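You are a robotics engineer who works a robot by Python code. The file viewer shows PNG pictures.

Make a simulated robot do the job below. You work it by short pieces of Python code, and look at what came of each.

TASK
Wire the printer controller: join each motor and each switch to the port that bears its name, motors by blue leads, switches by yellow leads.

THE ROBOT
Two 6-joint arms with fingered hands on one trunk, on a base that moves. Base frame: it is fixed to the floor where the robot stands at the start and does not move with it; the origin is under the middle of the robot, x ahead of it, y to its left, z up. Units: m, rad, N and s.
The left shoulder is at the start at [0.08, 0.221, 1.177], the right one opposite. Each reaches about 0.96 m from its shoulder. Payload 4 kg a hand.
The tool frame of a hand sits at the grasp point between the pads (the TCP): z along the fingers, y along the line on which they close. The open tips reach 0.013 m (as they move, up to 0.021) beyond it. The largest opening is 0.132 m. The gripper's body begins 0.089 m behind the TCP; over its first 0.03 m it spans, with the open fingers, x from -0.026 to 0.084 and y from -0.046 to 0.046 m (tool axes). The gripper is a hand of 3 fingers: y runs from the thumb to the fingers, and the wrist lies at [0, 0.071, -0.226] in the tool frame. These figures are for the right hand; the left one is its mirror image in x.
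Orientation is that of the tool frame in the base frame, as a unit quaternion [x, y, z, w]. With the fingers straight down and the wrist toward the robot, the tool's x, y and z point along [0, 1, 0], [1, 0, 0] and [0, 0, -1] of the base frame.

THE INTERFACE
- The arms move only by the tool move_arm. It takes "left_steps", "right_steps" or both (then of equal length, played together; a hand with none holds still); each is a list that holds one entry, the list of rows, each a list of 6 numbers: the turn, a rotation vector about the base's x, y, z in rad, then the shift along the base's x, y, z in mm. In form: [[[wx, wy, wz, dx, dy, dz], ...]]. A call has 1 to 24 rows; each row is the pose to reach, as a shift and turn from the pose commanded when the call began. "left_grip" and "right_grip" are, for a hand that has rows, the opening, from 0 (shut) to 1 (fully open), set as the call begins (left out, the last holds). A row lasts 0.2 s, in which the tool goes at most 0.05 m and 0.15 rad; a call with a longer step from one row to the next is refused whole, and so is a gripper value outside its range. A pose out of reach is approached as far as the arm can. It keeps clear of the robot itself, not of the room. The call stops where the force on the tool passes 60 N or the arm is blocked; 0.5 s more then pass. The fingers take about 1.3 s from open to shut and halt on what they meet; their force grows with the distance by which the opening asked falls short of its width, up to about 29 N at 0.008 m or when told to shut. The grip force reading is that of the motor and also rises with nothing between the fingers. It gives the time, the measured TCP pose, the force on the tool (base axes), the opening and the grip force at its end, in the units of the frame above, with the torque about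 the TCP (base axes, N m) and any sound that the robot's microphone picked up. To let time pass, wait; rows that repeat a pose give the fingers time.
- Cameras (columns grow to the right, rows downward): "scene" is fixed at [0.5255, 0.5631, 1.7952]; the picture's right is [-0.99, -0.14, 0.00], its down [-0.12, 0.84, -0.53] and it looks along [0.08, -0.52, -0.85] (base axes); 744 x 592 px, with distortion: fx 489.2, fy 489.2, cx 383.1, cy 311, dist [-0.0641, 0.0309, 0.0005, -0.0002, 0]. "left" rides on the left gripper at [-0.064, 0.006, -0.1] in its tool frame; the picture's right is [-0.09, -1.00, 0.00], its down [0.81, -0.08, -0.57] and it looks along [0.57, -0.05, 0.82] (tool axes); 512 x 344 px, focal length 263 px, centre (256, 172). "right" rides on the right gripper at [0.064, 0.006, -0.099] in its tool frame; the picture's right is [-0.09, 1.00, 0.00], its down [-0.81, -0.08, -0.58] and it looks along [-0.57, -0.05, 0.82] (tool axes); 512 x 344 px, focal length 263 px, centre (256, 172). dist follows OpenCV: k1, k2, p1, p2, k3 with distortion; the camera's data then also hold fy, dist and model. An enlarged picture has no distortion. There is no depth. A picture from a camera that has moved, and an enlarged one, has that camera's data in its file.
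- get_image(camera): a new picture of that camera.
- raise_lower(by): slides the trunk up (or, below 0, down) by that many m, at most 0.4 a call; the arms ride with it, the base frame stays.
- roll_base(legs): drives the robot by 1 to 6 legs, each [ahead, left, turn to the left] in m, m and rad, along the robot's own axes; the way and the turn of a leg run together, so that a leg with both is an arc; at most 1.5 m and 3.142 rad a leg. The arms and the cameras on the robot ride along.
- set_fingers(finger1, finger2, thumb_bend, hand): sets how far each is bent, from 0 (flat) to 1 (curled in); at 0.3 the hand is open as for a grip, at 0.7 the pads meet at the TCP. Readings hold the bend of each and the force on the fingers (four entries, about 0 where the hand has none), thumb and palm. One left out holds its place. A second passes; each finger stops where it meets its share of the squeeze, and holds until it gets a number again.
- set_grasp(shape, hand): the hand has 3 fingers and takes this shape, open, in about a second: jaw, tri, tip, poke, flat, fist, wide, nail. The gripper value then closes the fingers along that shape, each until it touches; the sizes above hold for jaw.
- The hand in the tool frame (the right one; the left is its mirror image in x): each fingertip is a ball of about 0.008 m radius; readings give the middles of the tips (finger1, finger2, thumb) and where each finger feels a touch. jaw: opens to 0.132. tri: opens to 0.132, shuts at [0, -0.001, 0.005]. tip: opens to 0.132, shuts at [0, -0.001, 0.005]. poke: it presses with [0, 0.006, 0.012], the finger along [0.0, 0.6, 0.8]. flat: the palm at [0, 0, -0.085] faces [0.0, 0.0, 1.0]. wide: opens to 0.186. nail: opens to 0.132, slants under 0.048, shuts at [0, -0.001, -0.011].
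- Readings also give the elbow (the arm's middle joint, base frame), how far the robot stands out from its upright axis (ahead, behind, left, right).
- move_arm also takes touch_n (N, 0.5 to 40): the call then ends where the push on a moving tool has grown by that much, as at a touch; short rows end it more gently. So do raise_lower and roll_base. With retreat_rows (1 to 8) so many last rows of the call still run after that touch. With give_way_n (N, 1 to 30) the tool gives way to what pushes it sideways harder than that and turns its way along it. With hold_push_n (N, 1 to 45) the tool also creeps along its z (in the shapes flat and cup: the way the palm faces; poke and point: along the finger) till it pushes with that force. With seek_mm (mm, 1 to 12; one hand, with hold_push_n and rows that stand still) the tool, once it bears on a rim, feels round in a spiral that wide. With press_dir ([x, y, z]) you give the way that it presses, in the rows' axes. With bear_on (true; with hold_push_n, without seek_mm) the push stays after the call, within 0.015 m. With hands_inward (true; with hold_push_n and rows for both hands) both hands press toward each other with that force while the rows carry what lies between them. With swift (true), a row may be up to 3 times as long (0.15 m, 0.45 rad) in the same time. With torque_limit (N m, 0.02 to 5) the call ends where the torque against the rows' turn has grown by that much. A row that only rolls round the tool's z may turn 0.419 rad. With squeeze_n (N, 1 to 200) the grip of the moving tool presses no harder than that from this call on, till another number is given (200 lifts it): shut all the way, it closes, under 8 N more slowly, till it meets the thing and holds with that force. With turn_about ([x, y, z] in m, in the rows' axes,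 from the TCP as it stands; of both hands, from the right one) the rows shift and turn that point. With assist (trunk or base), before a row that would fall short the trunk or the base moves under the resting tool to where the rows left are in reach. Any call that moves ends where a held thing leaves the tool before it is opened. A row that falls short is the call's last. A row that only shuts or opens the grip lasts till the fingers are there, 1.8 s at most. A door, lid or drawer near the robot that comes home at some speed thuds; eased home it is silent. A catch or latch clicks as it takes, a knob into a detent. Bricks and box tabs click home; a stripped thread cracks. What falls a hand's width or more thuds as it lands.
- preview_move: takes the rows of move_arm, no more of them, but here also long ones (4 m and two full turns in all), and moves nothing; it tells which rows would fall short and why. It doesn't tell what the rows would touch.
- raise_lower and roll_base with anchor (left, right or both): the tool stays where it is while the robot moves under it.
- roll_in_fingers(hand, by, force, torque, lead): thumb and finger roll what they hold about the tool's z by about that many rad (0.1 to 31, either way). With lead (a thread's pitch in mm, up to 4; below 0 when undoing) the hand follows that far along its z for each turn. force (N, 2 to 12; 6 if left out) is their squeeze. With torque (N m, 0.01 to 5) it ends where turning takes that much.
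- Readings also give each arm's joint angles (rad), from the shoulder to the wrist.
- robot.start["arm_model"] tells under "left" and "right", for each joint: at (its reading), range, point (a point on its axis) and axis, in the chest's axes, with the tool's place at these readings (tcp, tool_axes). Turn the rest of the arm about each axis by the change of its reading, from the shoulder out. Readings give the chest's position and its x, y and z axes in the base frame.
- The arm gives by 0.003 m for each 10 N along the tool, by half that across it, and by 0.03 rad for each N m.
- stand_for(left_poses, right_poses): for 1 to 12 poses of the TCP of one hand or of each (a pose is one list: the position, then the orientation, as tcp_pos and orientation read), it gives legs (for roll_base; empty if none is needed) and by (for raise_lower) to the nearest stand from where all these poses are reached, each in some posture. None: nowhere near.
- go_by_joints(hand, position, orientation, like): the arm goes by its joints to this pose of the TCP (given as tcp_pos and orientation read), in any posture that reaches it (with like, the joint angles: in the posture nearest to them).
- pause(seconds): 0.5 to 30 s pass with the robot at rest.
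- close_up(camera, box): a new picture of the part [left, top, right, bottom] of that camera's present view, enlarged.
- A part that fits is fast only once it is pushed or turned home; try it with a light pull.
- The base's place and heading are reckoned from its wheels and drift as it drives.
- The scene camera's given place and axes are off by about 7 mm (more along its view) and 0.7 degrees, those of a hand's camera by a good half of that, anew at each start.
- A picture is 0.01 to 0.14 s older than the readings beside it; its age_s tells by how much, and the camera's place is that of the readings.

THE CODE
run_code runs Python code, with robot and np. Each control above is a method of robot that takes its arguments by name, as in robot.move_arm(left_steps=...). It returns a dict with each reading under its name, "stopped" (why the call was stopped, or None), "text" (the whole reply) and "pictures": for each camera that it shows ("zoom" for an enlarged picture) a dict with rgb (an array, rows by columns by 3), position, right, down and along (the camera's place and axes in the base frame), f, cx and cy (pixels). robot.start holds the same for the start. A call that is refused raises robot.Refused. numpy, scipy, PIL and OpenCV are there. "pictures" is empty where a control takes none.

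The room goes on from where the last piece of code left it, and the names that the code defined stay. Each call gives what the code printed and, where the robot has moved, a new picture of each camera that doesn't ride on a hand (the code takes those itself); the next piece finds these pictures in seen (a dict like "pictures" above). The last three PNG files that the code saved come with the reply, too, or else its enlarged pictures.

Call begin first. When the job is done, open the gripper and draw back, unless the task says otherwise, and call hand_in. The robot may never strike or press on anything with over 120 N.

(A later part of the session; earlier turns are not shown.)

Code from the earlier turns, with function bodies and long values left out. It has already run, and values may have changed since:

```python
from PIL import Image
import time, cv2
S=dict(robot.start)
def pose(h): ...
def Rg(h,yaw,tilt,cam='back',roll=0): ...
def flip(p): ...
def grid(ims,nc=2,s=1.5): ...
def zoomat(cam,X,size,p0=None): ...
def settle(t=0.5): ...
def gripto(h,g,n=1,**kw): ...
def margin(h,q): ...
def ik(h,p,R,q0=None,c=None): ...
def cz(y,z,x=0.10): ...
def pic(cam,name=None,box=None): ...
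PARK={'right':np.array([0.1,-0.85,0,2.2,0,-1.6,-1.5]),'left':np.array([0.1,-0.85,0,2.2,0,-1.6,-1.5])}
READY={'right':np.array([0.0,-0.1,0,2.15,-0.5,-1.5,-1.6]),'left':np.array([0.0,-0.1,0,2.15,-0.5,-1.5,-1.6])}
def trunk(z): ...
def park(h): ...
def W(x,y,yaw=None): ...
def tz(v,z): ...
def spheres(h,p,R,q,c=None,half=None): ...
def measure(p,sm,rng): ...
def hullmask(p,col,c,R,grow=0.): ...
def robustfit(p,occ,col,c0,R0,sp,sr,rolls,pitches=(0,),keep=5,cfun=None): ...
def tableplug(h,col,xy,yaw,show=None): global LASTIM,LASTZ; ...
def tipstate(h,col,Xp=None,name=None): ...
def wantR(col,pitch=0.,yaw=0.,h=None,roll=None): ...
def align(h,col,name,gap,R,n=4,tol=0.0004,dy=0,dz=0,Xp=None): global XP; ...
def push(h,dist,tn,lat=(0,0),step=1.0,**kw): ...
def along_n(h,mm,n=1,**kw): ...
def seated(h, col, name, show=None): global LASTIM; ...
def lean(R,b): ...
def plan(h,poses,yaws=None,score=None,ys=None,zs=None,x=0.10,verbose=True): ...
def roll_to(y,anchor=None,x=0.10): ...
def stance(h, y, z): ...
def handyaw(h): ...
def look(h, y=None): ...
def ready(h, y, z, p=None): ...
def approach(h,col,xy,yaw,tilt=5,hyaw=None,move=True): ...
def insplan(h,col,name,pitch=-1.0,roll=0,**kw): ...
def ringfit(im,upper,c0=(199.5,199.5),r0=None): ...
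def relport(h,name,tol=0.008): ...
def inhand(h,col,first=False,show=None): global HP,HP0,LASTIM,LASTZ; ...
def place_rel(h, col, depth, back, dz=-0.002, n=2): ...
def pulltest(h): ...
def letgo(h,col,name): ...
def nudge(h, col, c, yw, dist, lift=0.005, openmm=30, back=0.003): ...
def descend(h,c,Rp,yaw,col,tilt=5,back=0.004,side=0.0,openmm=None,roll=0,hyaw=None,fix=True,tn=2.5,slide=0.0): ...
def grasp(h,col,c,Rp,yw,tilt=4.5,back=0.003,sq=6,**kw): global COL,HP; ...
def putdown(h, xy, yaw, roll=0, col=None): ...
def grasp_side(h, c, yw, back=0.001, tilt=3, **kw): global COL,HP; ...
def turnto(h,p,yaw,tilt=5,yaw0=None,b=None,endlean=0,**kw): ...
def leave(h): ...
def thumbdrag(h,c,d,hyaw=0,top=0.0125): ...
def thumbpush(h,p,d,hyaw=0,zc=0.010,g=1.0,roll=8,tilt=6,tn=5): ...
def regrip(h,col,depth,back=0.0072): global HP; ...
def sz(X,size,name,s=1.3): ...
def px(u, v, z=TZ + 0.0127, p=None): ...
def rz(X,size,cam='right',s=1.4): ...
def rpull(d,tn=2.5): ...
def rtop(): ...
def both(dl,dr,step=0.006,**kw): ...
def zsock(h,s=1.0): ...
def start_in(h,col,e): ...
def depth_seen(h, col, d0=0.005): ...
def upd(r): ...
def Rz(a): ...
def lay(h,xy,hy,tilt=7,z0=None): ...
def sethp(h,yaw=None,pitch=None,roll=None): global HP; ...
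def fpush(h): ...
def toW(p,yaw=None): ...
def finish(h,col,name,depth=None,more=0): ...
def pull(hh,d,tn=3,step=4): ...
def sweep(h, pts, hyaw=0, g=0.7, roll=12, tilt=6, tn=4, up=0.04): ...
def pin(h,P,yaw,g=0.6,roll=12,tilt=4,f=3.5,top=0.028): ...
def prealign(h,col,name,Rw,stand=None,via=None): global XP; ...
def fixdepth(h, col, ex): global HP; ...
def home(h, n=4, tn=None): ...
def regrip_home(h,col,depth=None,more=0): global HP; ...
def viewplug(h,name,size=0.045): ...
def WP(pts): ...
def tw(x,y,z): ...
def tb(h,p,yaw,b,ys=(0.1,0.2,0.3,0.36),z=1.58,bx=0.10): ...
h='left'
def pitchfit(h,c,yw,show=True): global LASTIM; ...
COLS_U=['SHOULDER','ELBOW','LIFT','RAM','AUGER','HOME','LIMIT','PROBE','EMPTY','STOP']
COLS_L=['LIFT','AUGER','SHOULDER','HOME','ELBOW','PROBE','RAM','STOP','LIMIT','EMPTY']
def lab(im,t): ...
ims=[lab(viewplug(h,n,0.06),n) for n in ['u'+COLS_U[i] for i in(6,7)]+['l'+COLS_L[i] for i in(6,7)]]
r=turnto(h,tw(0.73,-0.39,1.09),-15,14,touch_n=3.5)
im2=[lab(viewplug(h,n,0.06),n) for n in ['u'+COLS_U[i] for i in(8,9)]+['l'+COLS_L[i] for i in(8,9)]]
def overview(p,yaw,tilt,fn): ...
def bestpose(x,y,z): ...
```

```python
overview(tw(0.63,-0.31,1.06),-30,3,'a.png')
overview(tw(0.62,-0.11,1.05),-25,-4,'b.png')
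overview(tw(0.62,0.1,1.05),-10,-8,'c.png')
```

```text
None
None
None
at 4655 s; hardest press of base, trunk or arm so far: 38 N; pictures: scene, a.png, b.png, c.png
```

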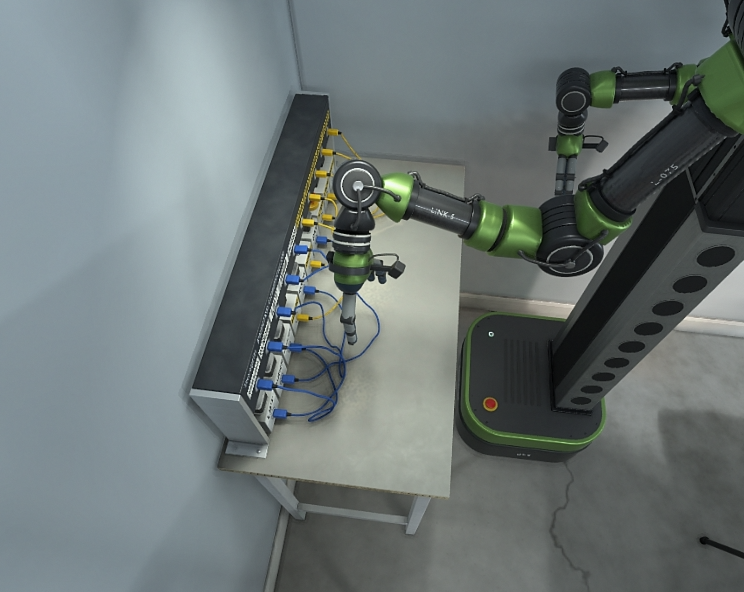

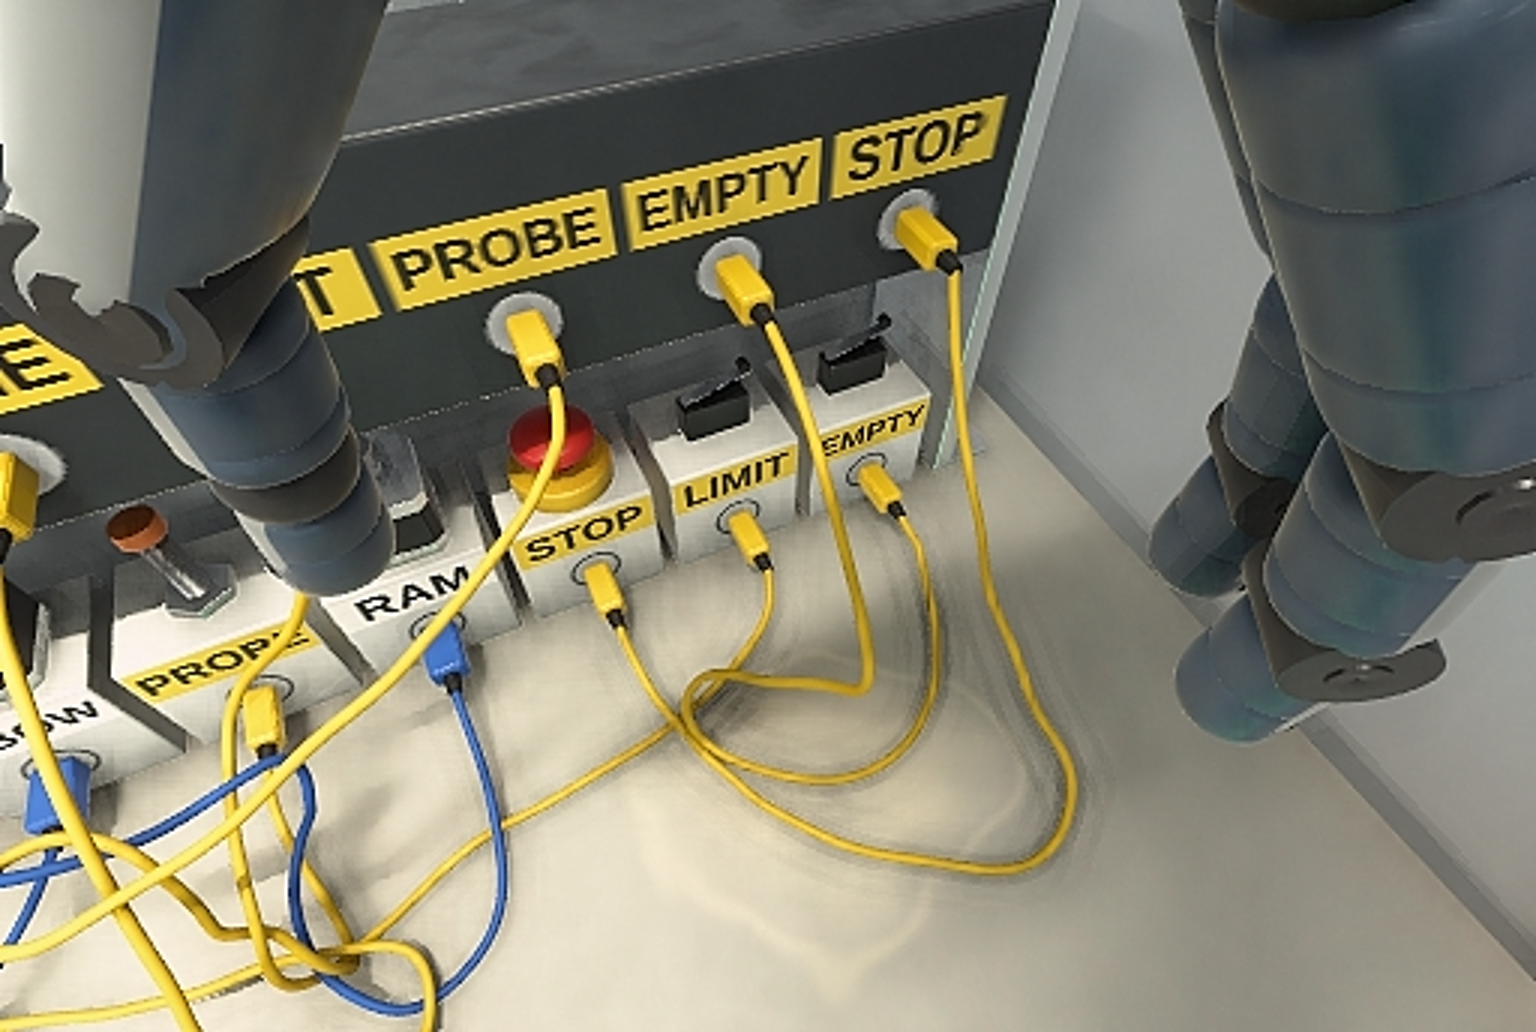

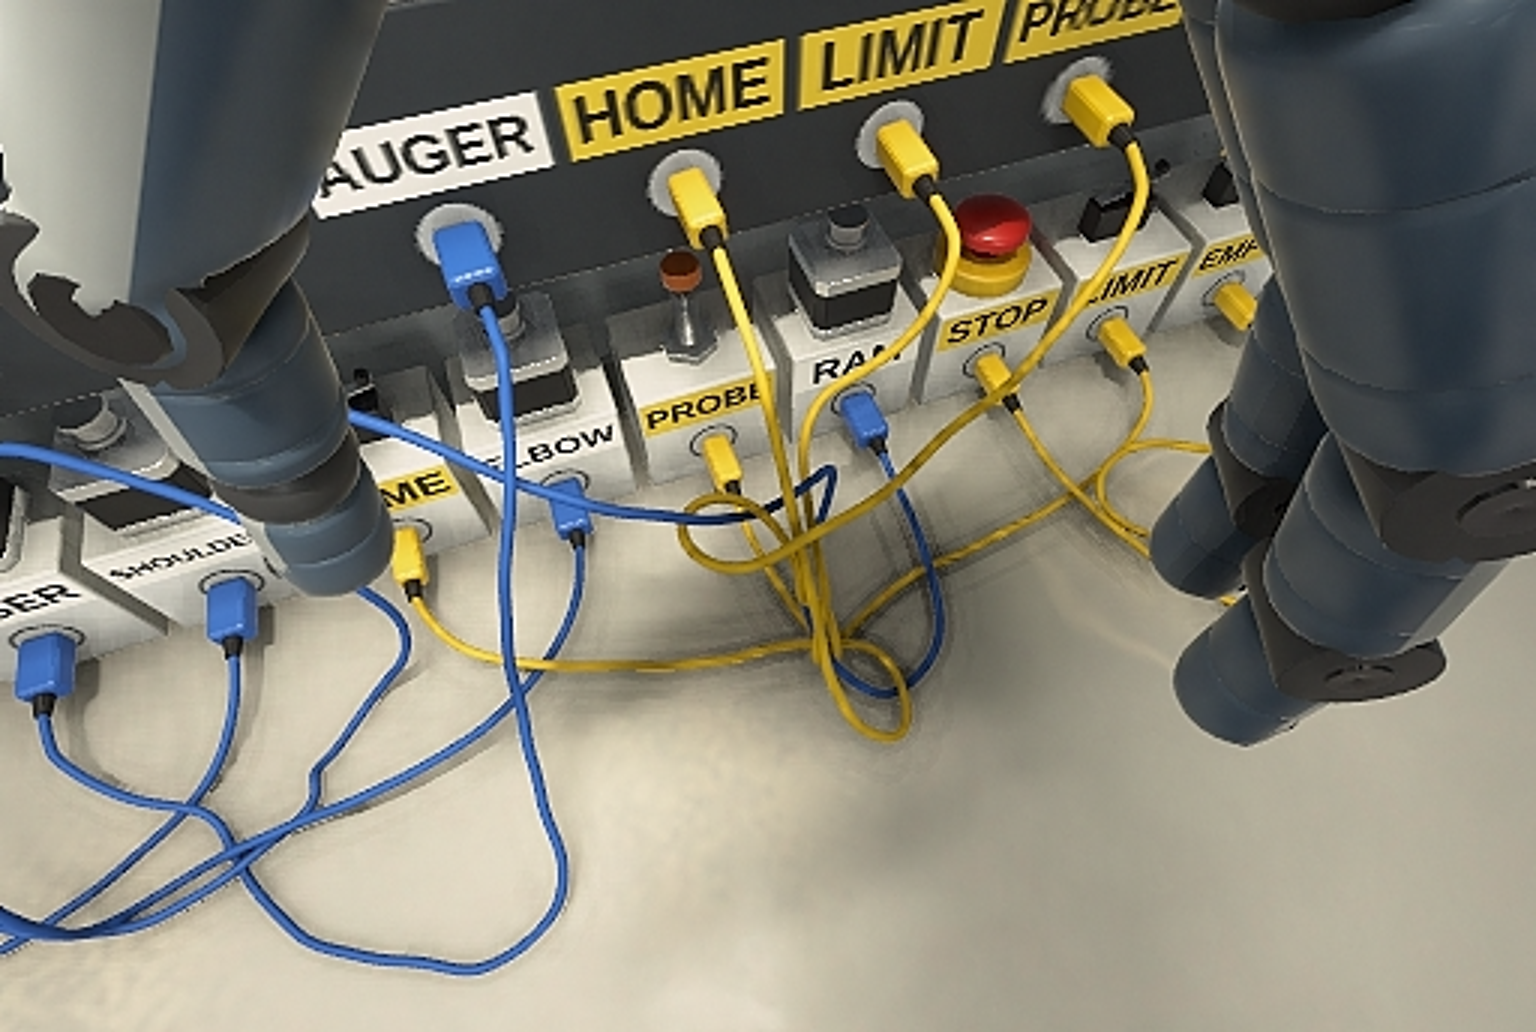

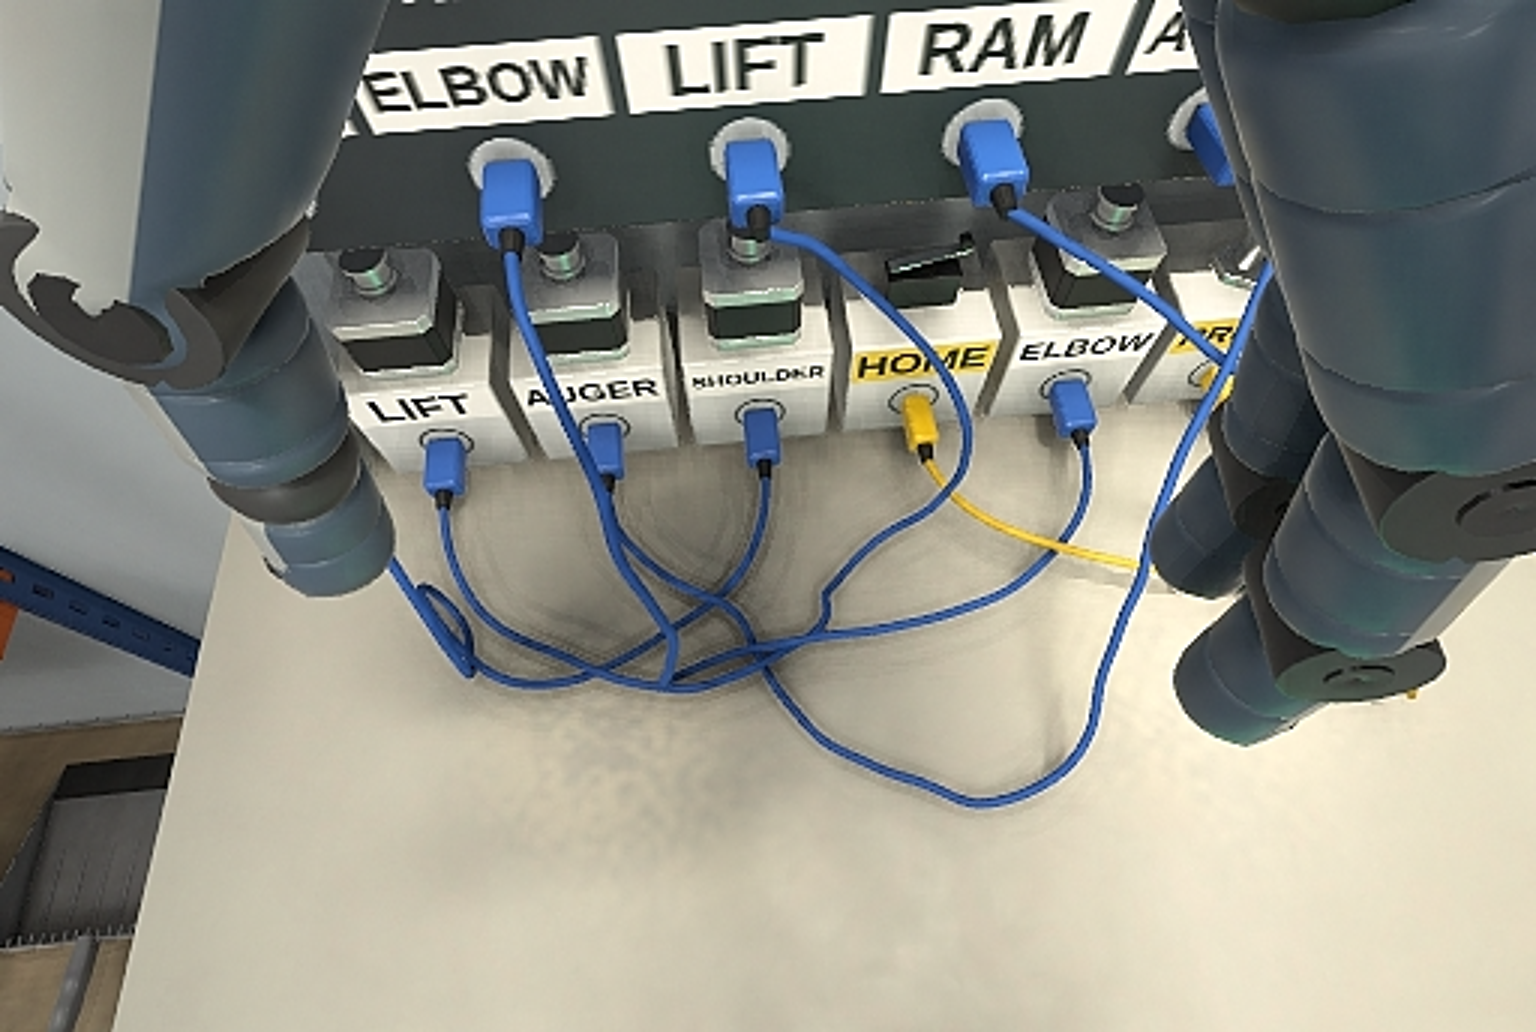

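```python
r=turnto(h,tw(0.73,0.167,1.09),0,8,touch_n=3.5);settle();print(r['stopped'])
Image.fromarray(flip(pic(h))['rgb']).resize((1280,860),Image.BICUBIC).save('a.png')
ims=[lab(viewplug(h,n,0.06),n) for n in ['u'+COLS_U[i] for i in(0,1,2)]+['l'+COLS_L[i] for i in(0,1,2)]]
Image.fromarray(grid(ims,3,1)).save('b.png')
```

```text
None
at 4662 s; hardest press of base, trunk or arm so far: 38 N; pictures: scene, a.png, b.png
```

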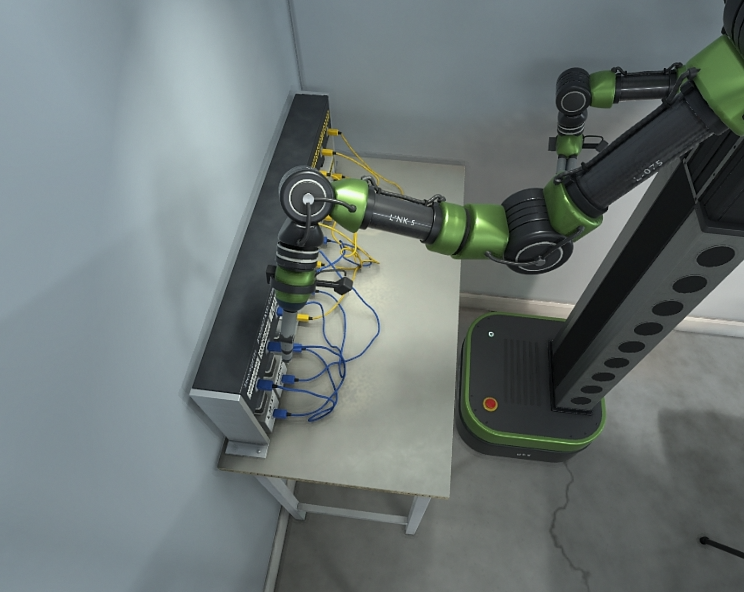

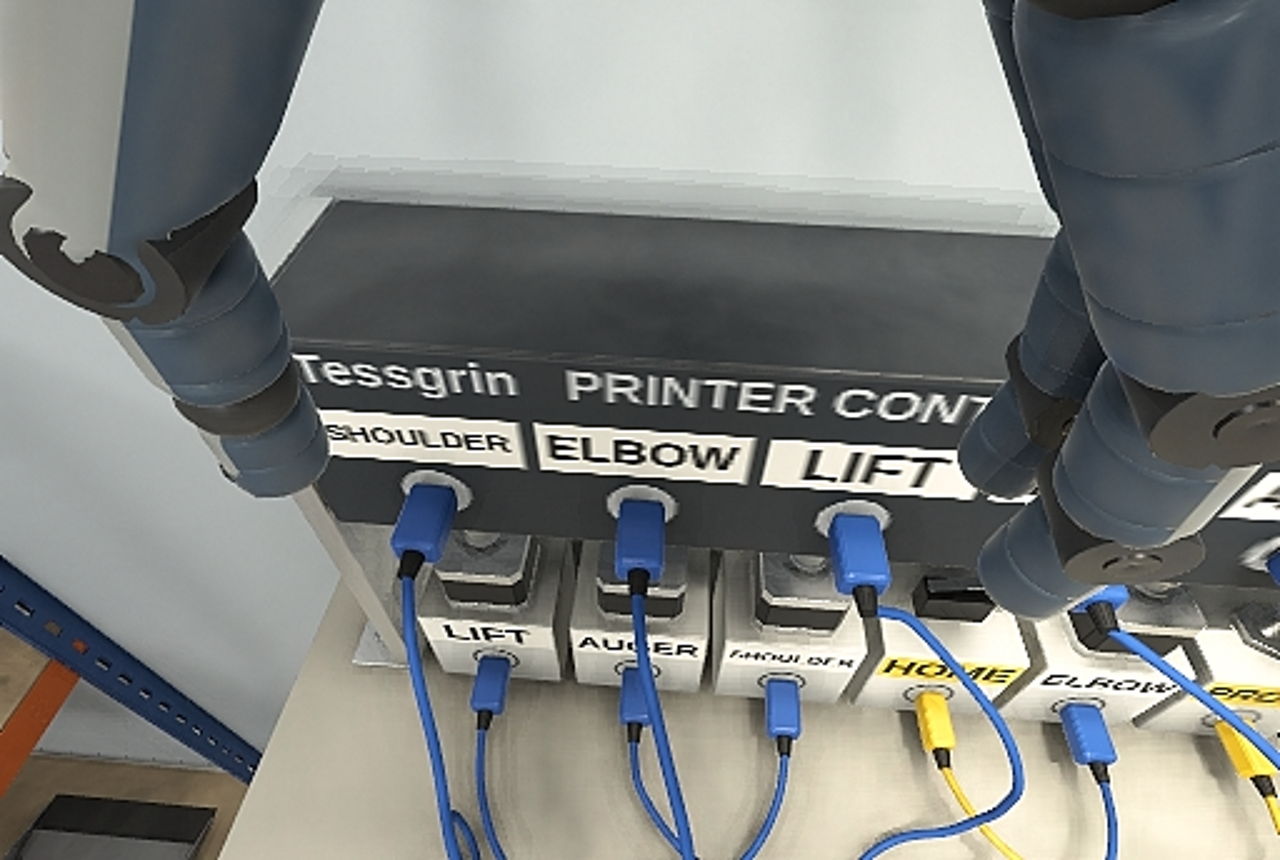

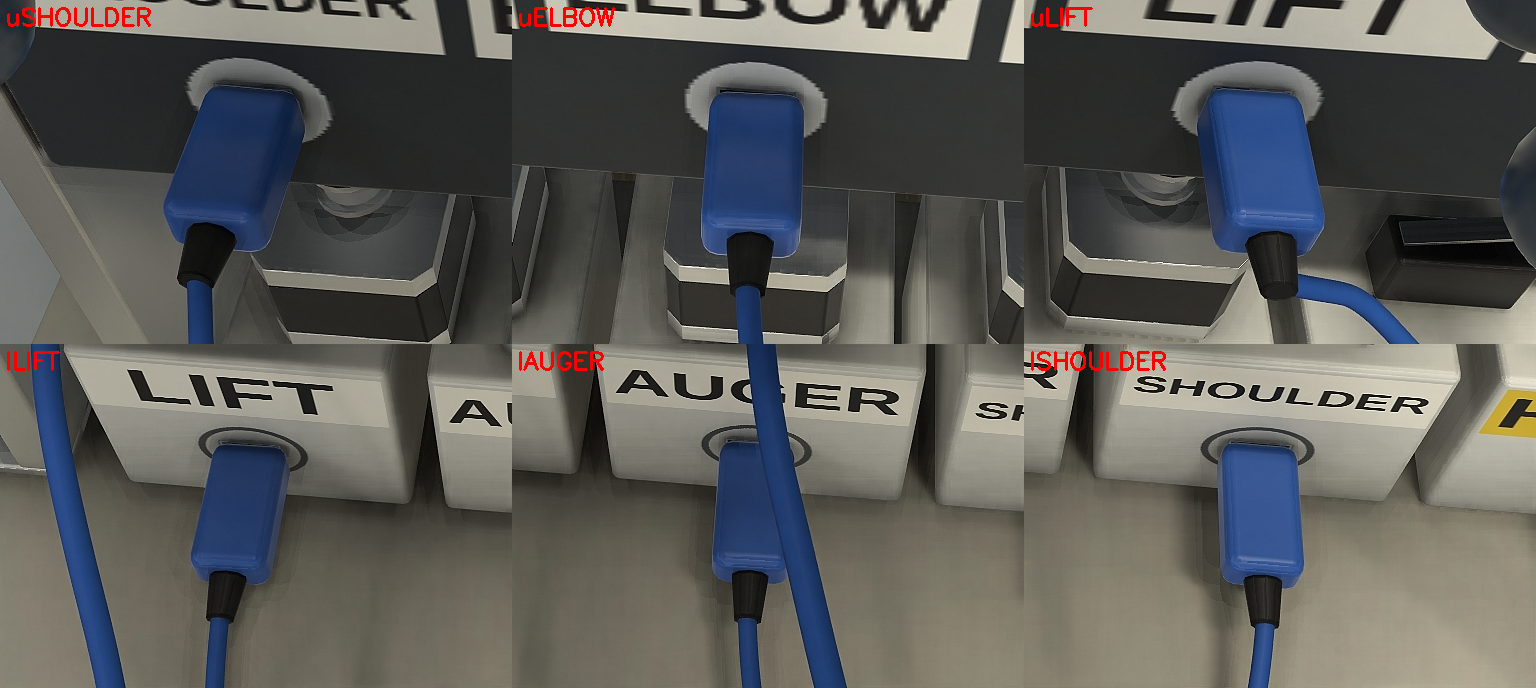

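```python
K=tw(0.68,-0.165,0.85)
def kview(p,yaw,tilt,size=0.17):
    r=turnto(h,p,yaw,tilt,touch_n=3.5);settle()
    im=flip(zoomat(h,K,size))['rgb'];return cv2.resize(im,None,fx=2,fy=2,interpolation=cv2.INTER_CUBIC)
Image.fromarray(kview(tw(0.63,-0.04,1.05),-50,-8)).save('a.png')
Image.fromarray(kview(tw(0.59,-0.14,1.0),-20,0)).save('b.png')
Image.fromarray(kview(tw(0.62,-0.23,1.03),-22,2)).save('c.png')
```

```text
at 4684 s; hardest press of base, trunk or arm so far: 38 N; pictures: scene, a.png, b.png, c.png
```

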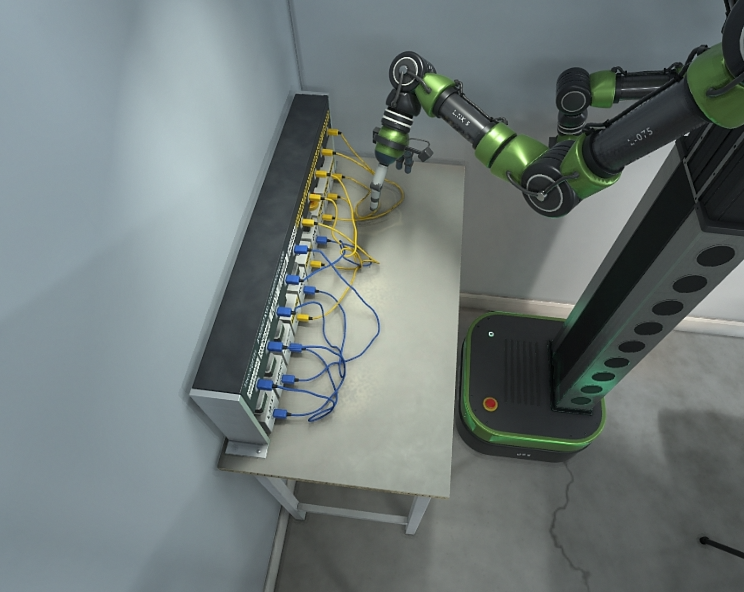

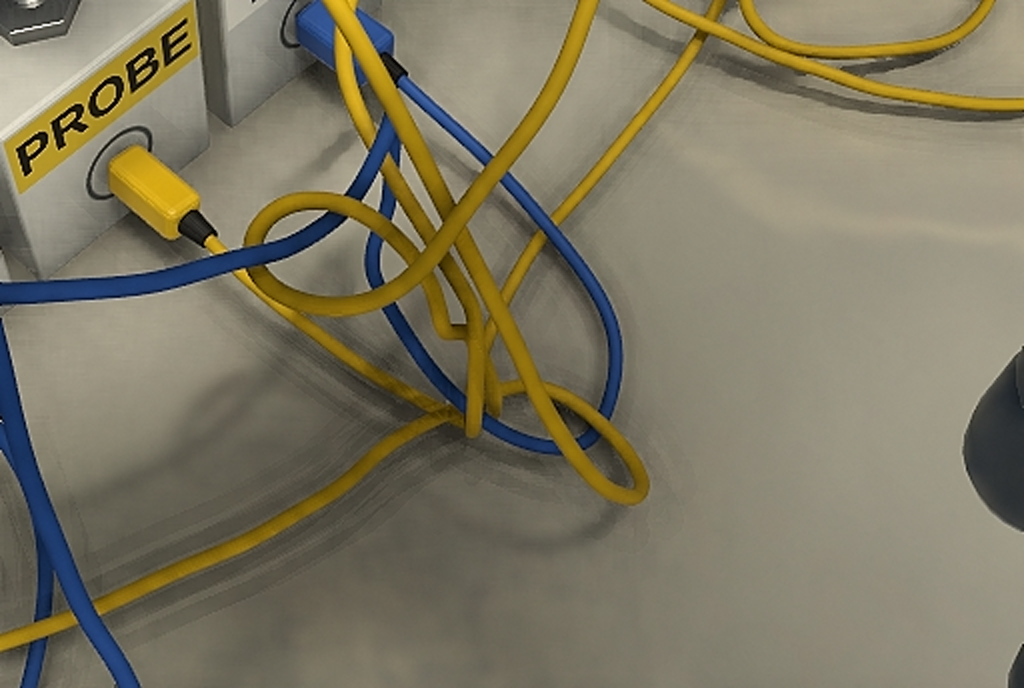

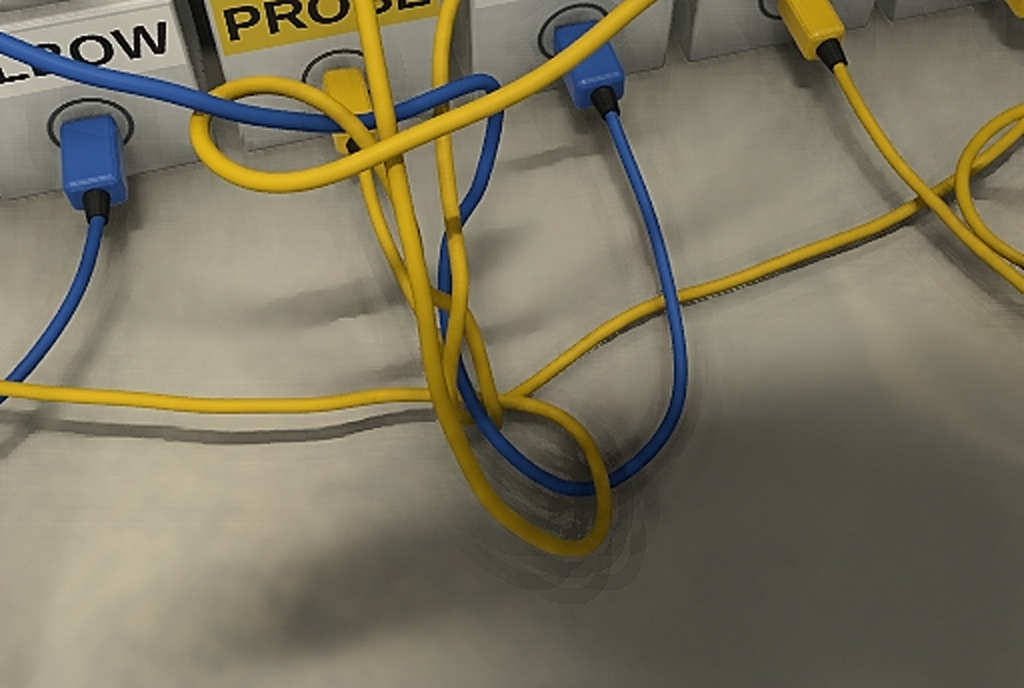

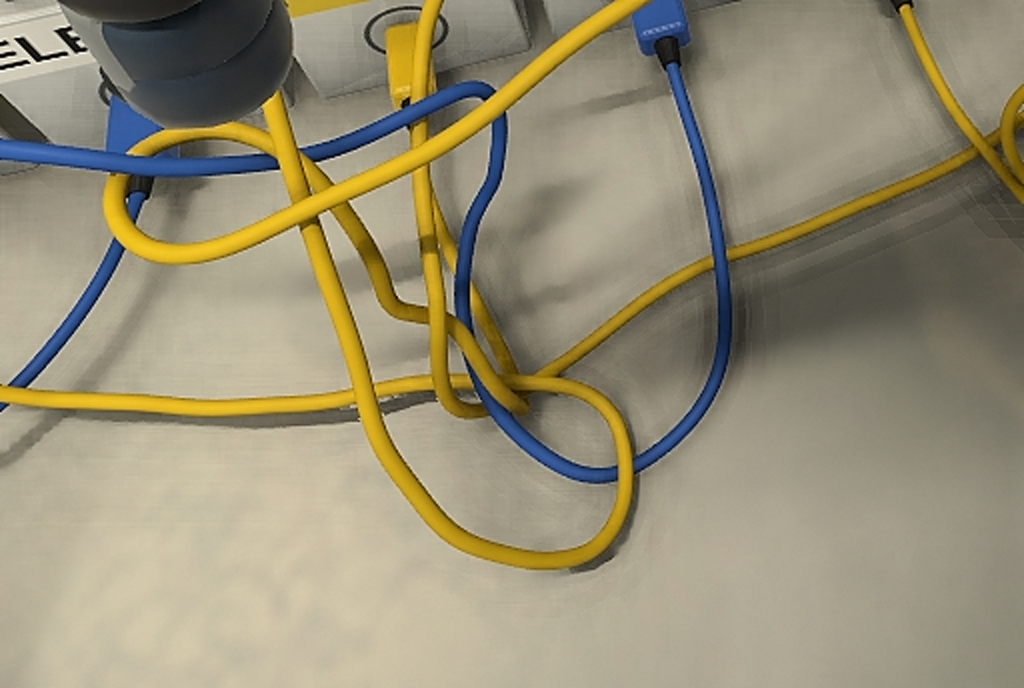

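```python
p0=pic(h);zz=flip(zoomat(h,K,0.17))
print(zz.keys())
u,v=505/2,395/2
d=np.array(zz['along'])+np.array(zz['right'])*(u-zz['cx'])/zz['f']+np.array(zz['down'])*(v-zz['cy'])/zz['f']
o=np.array(zz['position']);KK=o+d*(0.81-o[2])/d[2];print(KK)
def kv(size=0.06):
    return cv2.resize(flip(zoomat(h,KK,size))['rgb'],None,fx=2,fy=2,interpolation=cv2.INTER_CUBIC)
Image.fromarray(kv()).save('a.png')
r=turnto(h,tw(0.57,-0.19,0.95),-15,5,touch_n=3.5);settle();print(r['stopped'])
Image.fromarray(kv()).save('b.png')
```

```text
dict_keys(['position', 'right', 'down', 'along', 'f', 'cx', 'cy', 'age_s', 'rgb', 'raw', 'cam', 'pose', 'flipped'])
[ 0.6954 -0.1637  0.81  ]
None
at 4689 s; hardest press of base, trunk or arm so far: 38 N; pictures: scene, a.png, b.png
```

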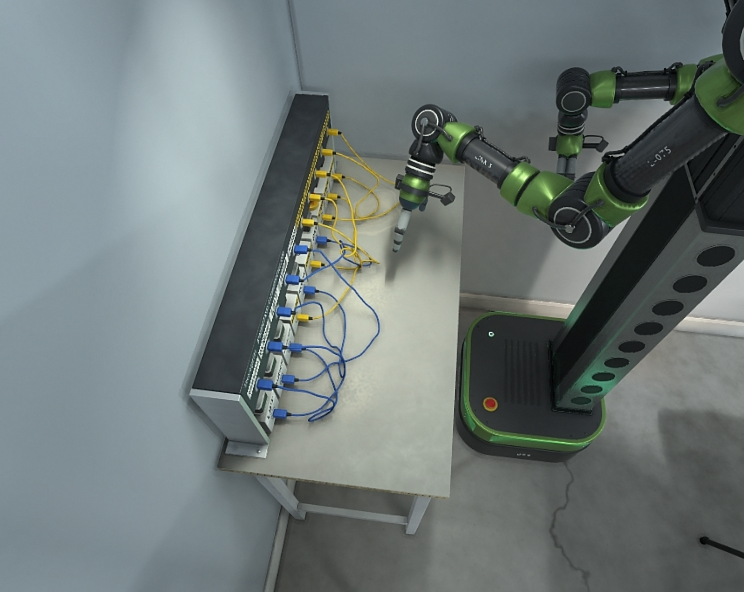

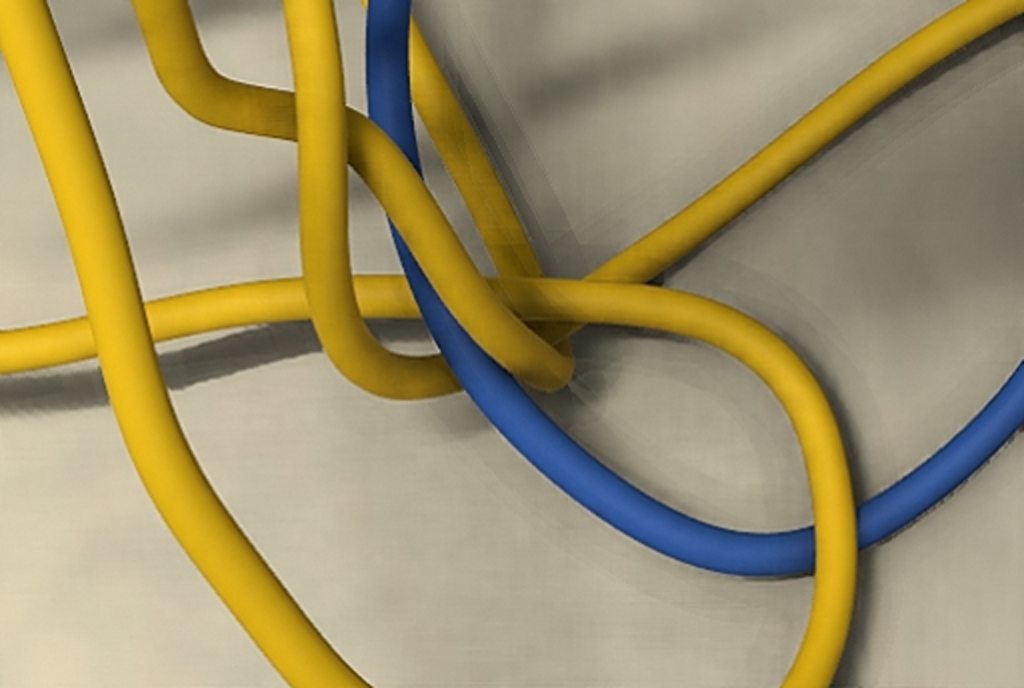

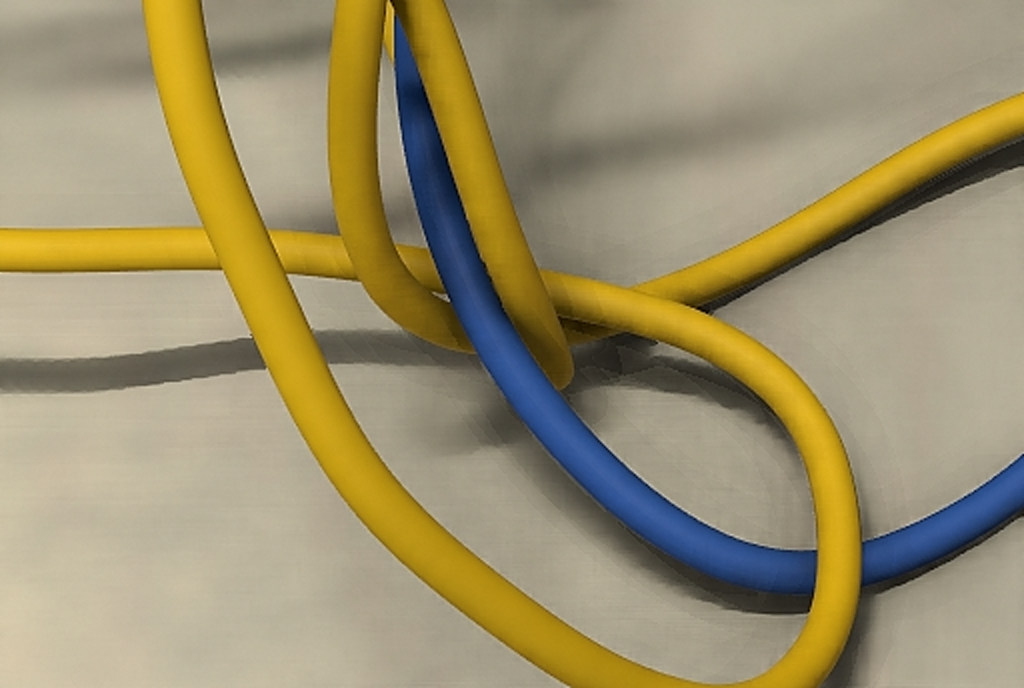

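```python
r=turnto(h,tw(0.54,-0.12,1.0),-20,8,touch_n=3.5);settle();print(r['stopped'])
print(READY,PARK)
print(pose('left'),pose('right'),S['right_width'],S['left_width'])
```

```text
None
{'right': array([ 0.  , -0.1 ,  0.  ,  2.15, -0.5 , -1.5 , -1.6 ]), 'left': array([ 0.  , -0.1 ,  0.  ,  2.15, -0.5 , -1.5 , -1.6 ])} {'right': array([ 0.1 , -0.85,  0.  ,  2.2 ,  0.  , -1.6 , -1.5 ]), 'left': array([ 0.1 , -0.85,  0.  ,  2.2 ,  0.  , -1.6 , -1.5 ])}
(array([ 0.5525, -0.1274,  1.001 ]), array([[ 0.9304, -0.3437,  0.1272],
       [-0.3402, -0.9391, -0.0489],
       [ 0.1362,  0.0022, -0.9907]])) (array([ 0.2195, -0.338 ,  0.9569]), array([[-0.9559,  0.2812, -0.0853],
       [ 0.1613,  0.7447,  0.6476],
       [ 0.2456,  0.6053, -0.7572]])) 0.0519 0.12
at 4694 s; hardest press of base, trunk or arm so far: 38 N; pictures: scene
```

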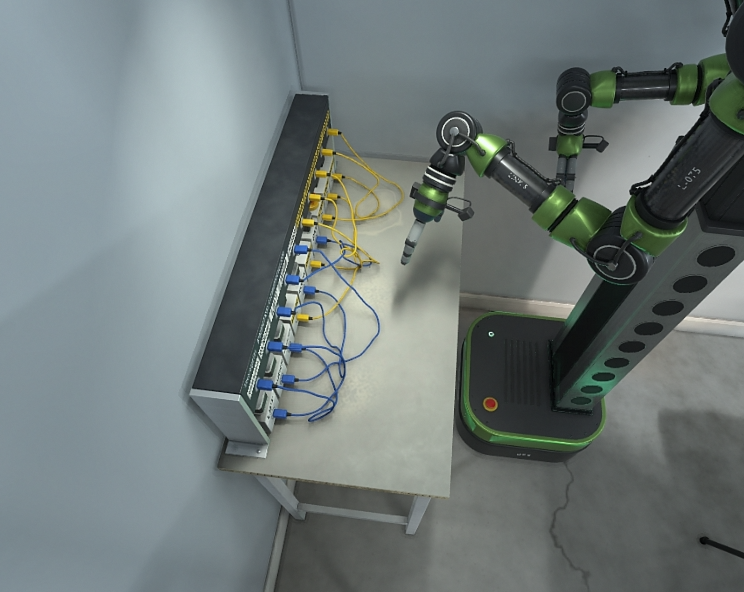

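```python
park(h);settle()
roll_to(-0.05)
gripto('left',1.0);gripto('right',1.0)
r=upd(robot.pause(seconds=8));print(r['text'])
a=robot.close_up(camera='scene',box=[250,100,430,290])['pictures']['zoom']['rgb']
b=robot.close_up(camera='scene',box=[220,250,420,440])['pictures']['zoom']['rgb']
Image.fromarray(a).resize((1116,888),Image.BICUBIC).save('a.png');Image.fromarray(b).resize((1116,888),Image.BICUBIC).save('b.png')
```

```text
time_s: 4715.6
left_tcp_pos: [0.222, 0.0792, 0.9583]
left_orientation: [0.929, 0.123, -0.088, 0.338]
left_wrist_force: [0.3, -0.4, 0.3]
left_mean force: [0.0, -0.04, -0.07]
left_torque: [0.02, -0.01, -0.01]
left_width: 0.1322
left_grip_force: 0.1
left_shape: jaw
left_bend: [0.3, 0.3, 0.27]
left_finger forces: [0.1, 0.0, 0.1, 0.0, 0.1, 0.0]
left_fingertips: [[-0.0117, 0.0745, 0.0062], [0.0115, 0.0746, 0.0062], [0.0001, -0.0751, 0.0034]]
left_joint angles: [0.026, -0.85, 0.0, 2.199, 0.012, -1.599, -1.426]
left_elbow: [-0.0625, 0.1612, 1.2826]
right_tcp_pos: [0.222, -0.182, 0.957]
right_orientation: [0.12, 0.93, 0.337, -0.087]
right_wrist_force: [-0.1, -0.6, -0.7]
right_mean force: [-0.11, -0.01, -0.01]
right_torque: [0.03, 0.01, -0.02]
right_width: 0.1308
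right_grip_force: 0.0
right_shape: jaw
right_bend: [0.3, 0.29, 0.31]
right_finger forces: [0.1, 0.0, 0.0, 0.0, 0.0, 0.1]
right_fingertips: [[0.012, 0.0744, 0.0065], [-0.0118, 0.0755, 0.0047], [-0.0003, -0.0748, 0.0033]]
right_joint angles: [0.08, -0.85, 0.0, 2.194, 0.0, -1.59, -1.482]
right_elbow: [-0.062, -0.2526, 1.2836]
trunk travel left (down, up): [-0.812, 0.028]
robot x, y, heading: [0.1105, -0.0512, 0.001]
stands out: [0.29, 0.29, 0.294, 0.298]
chest position: [0.1114, -0.0503, 1.5609]
chest axes: [[1.0, 0.0016, 0.0007], [-0.0016, 1.0, 0.0], [-0.0007, 0.0, 1.0]]
hardest press of base, trunk or arm so far: 38 N
at 4716 s; hardest press of base, trunk or arm so far: 38 N; pictures: scene, a.png, b.png
```

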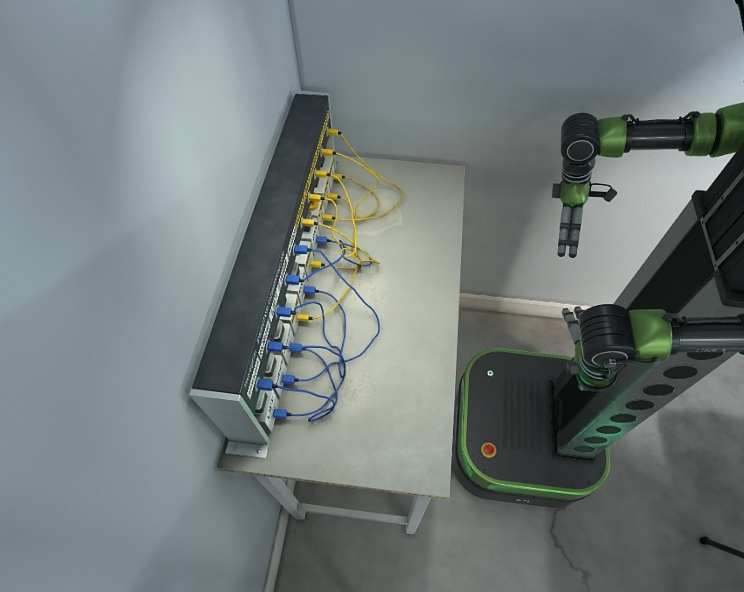

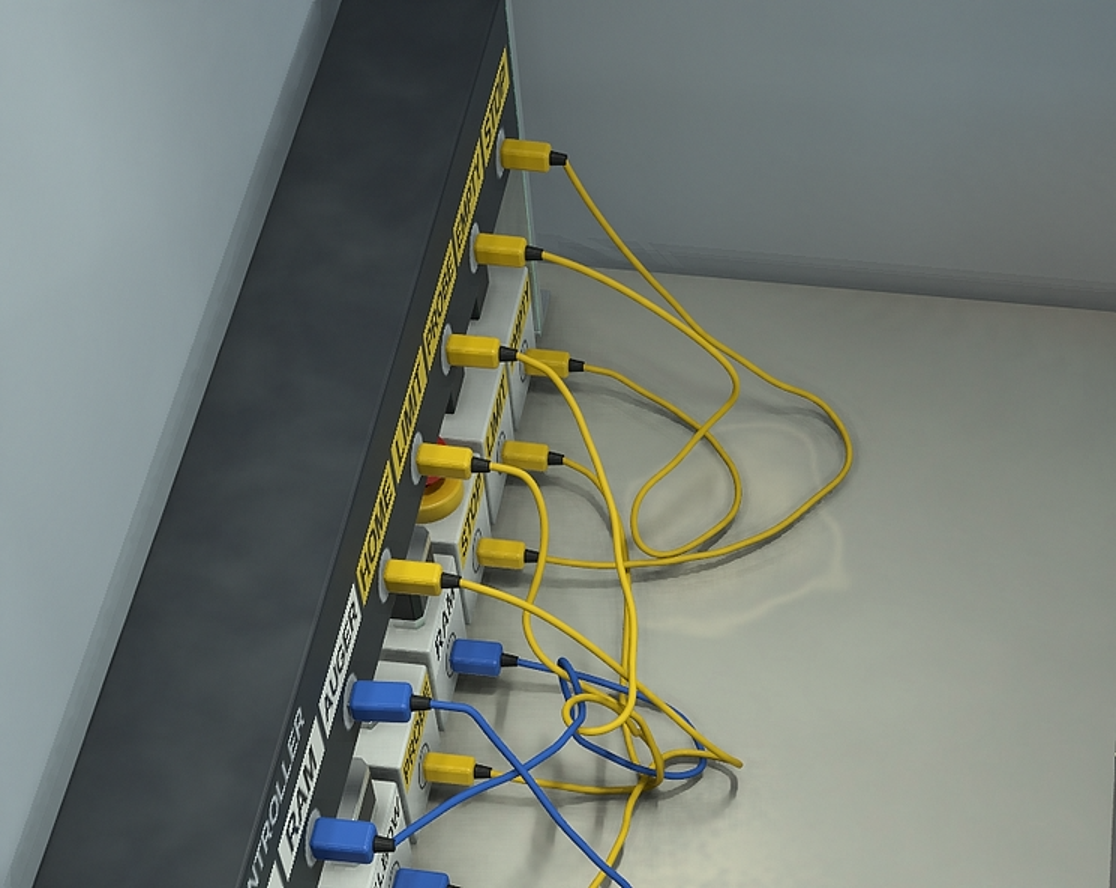

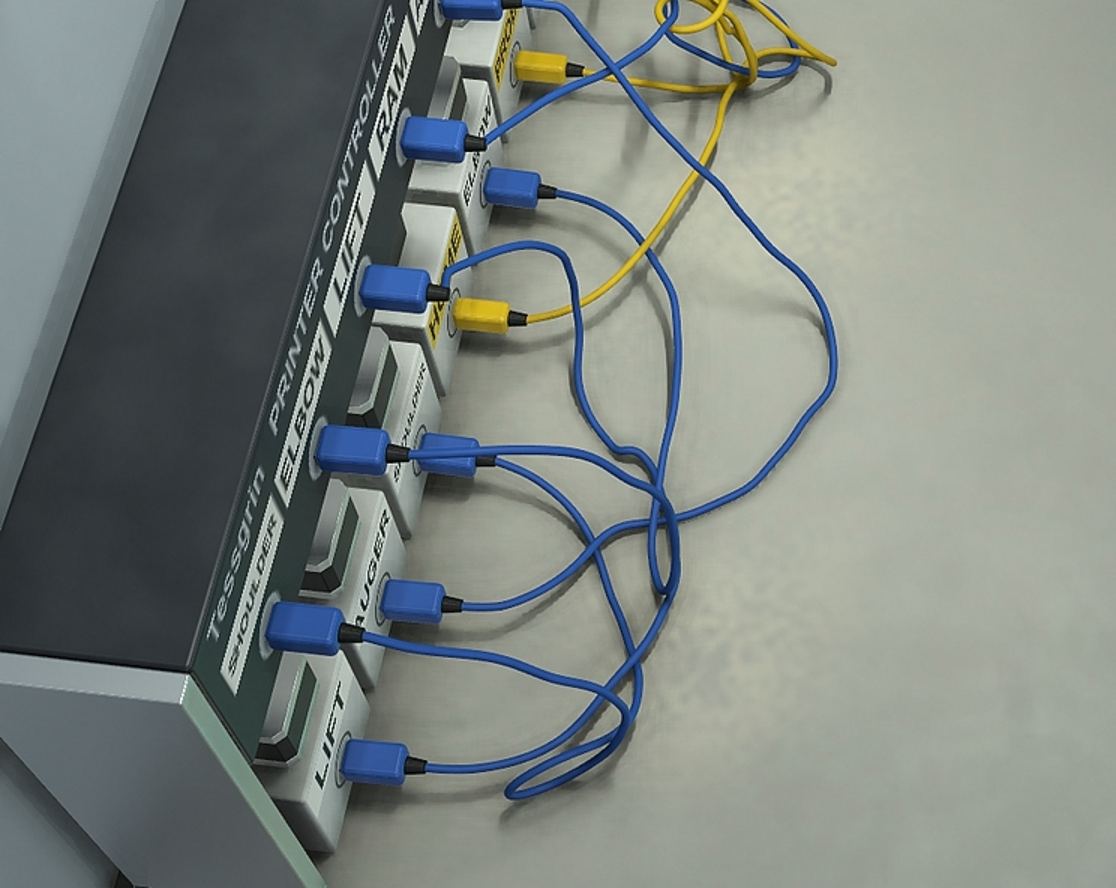

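Request:
hand_in()

```text
Handed in.
```

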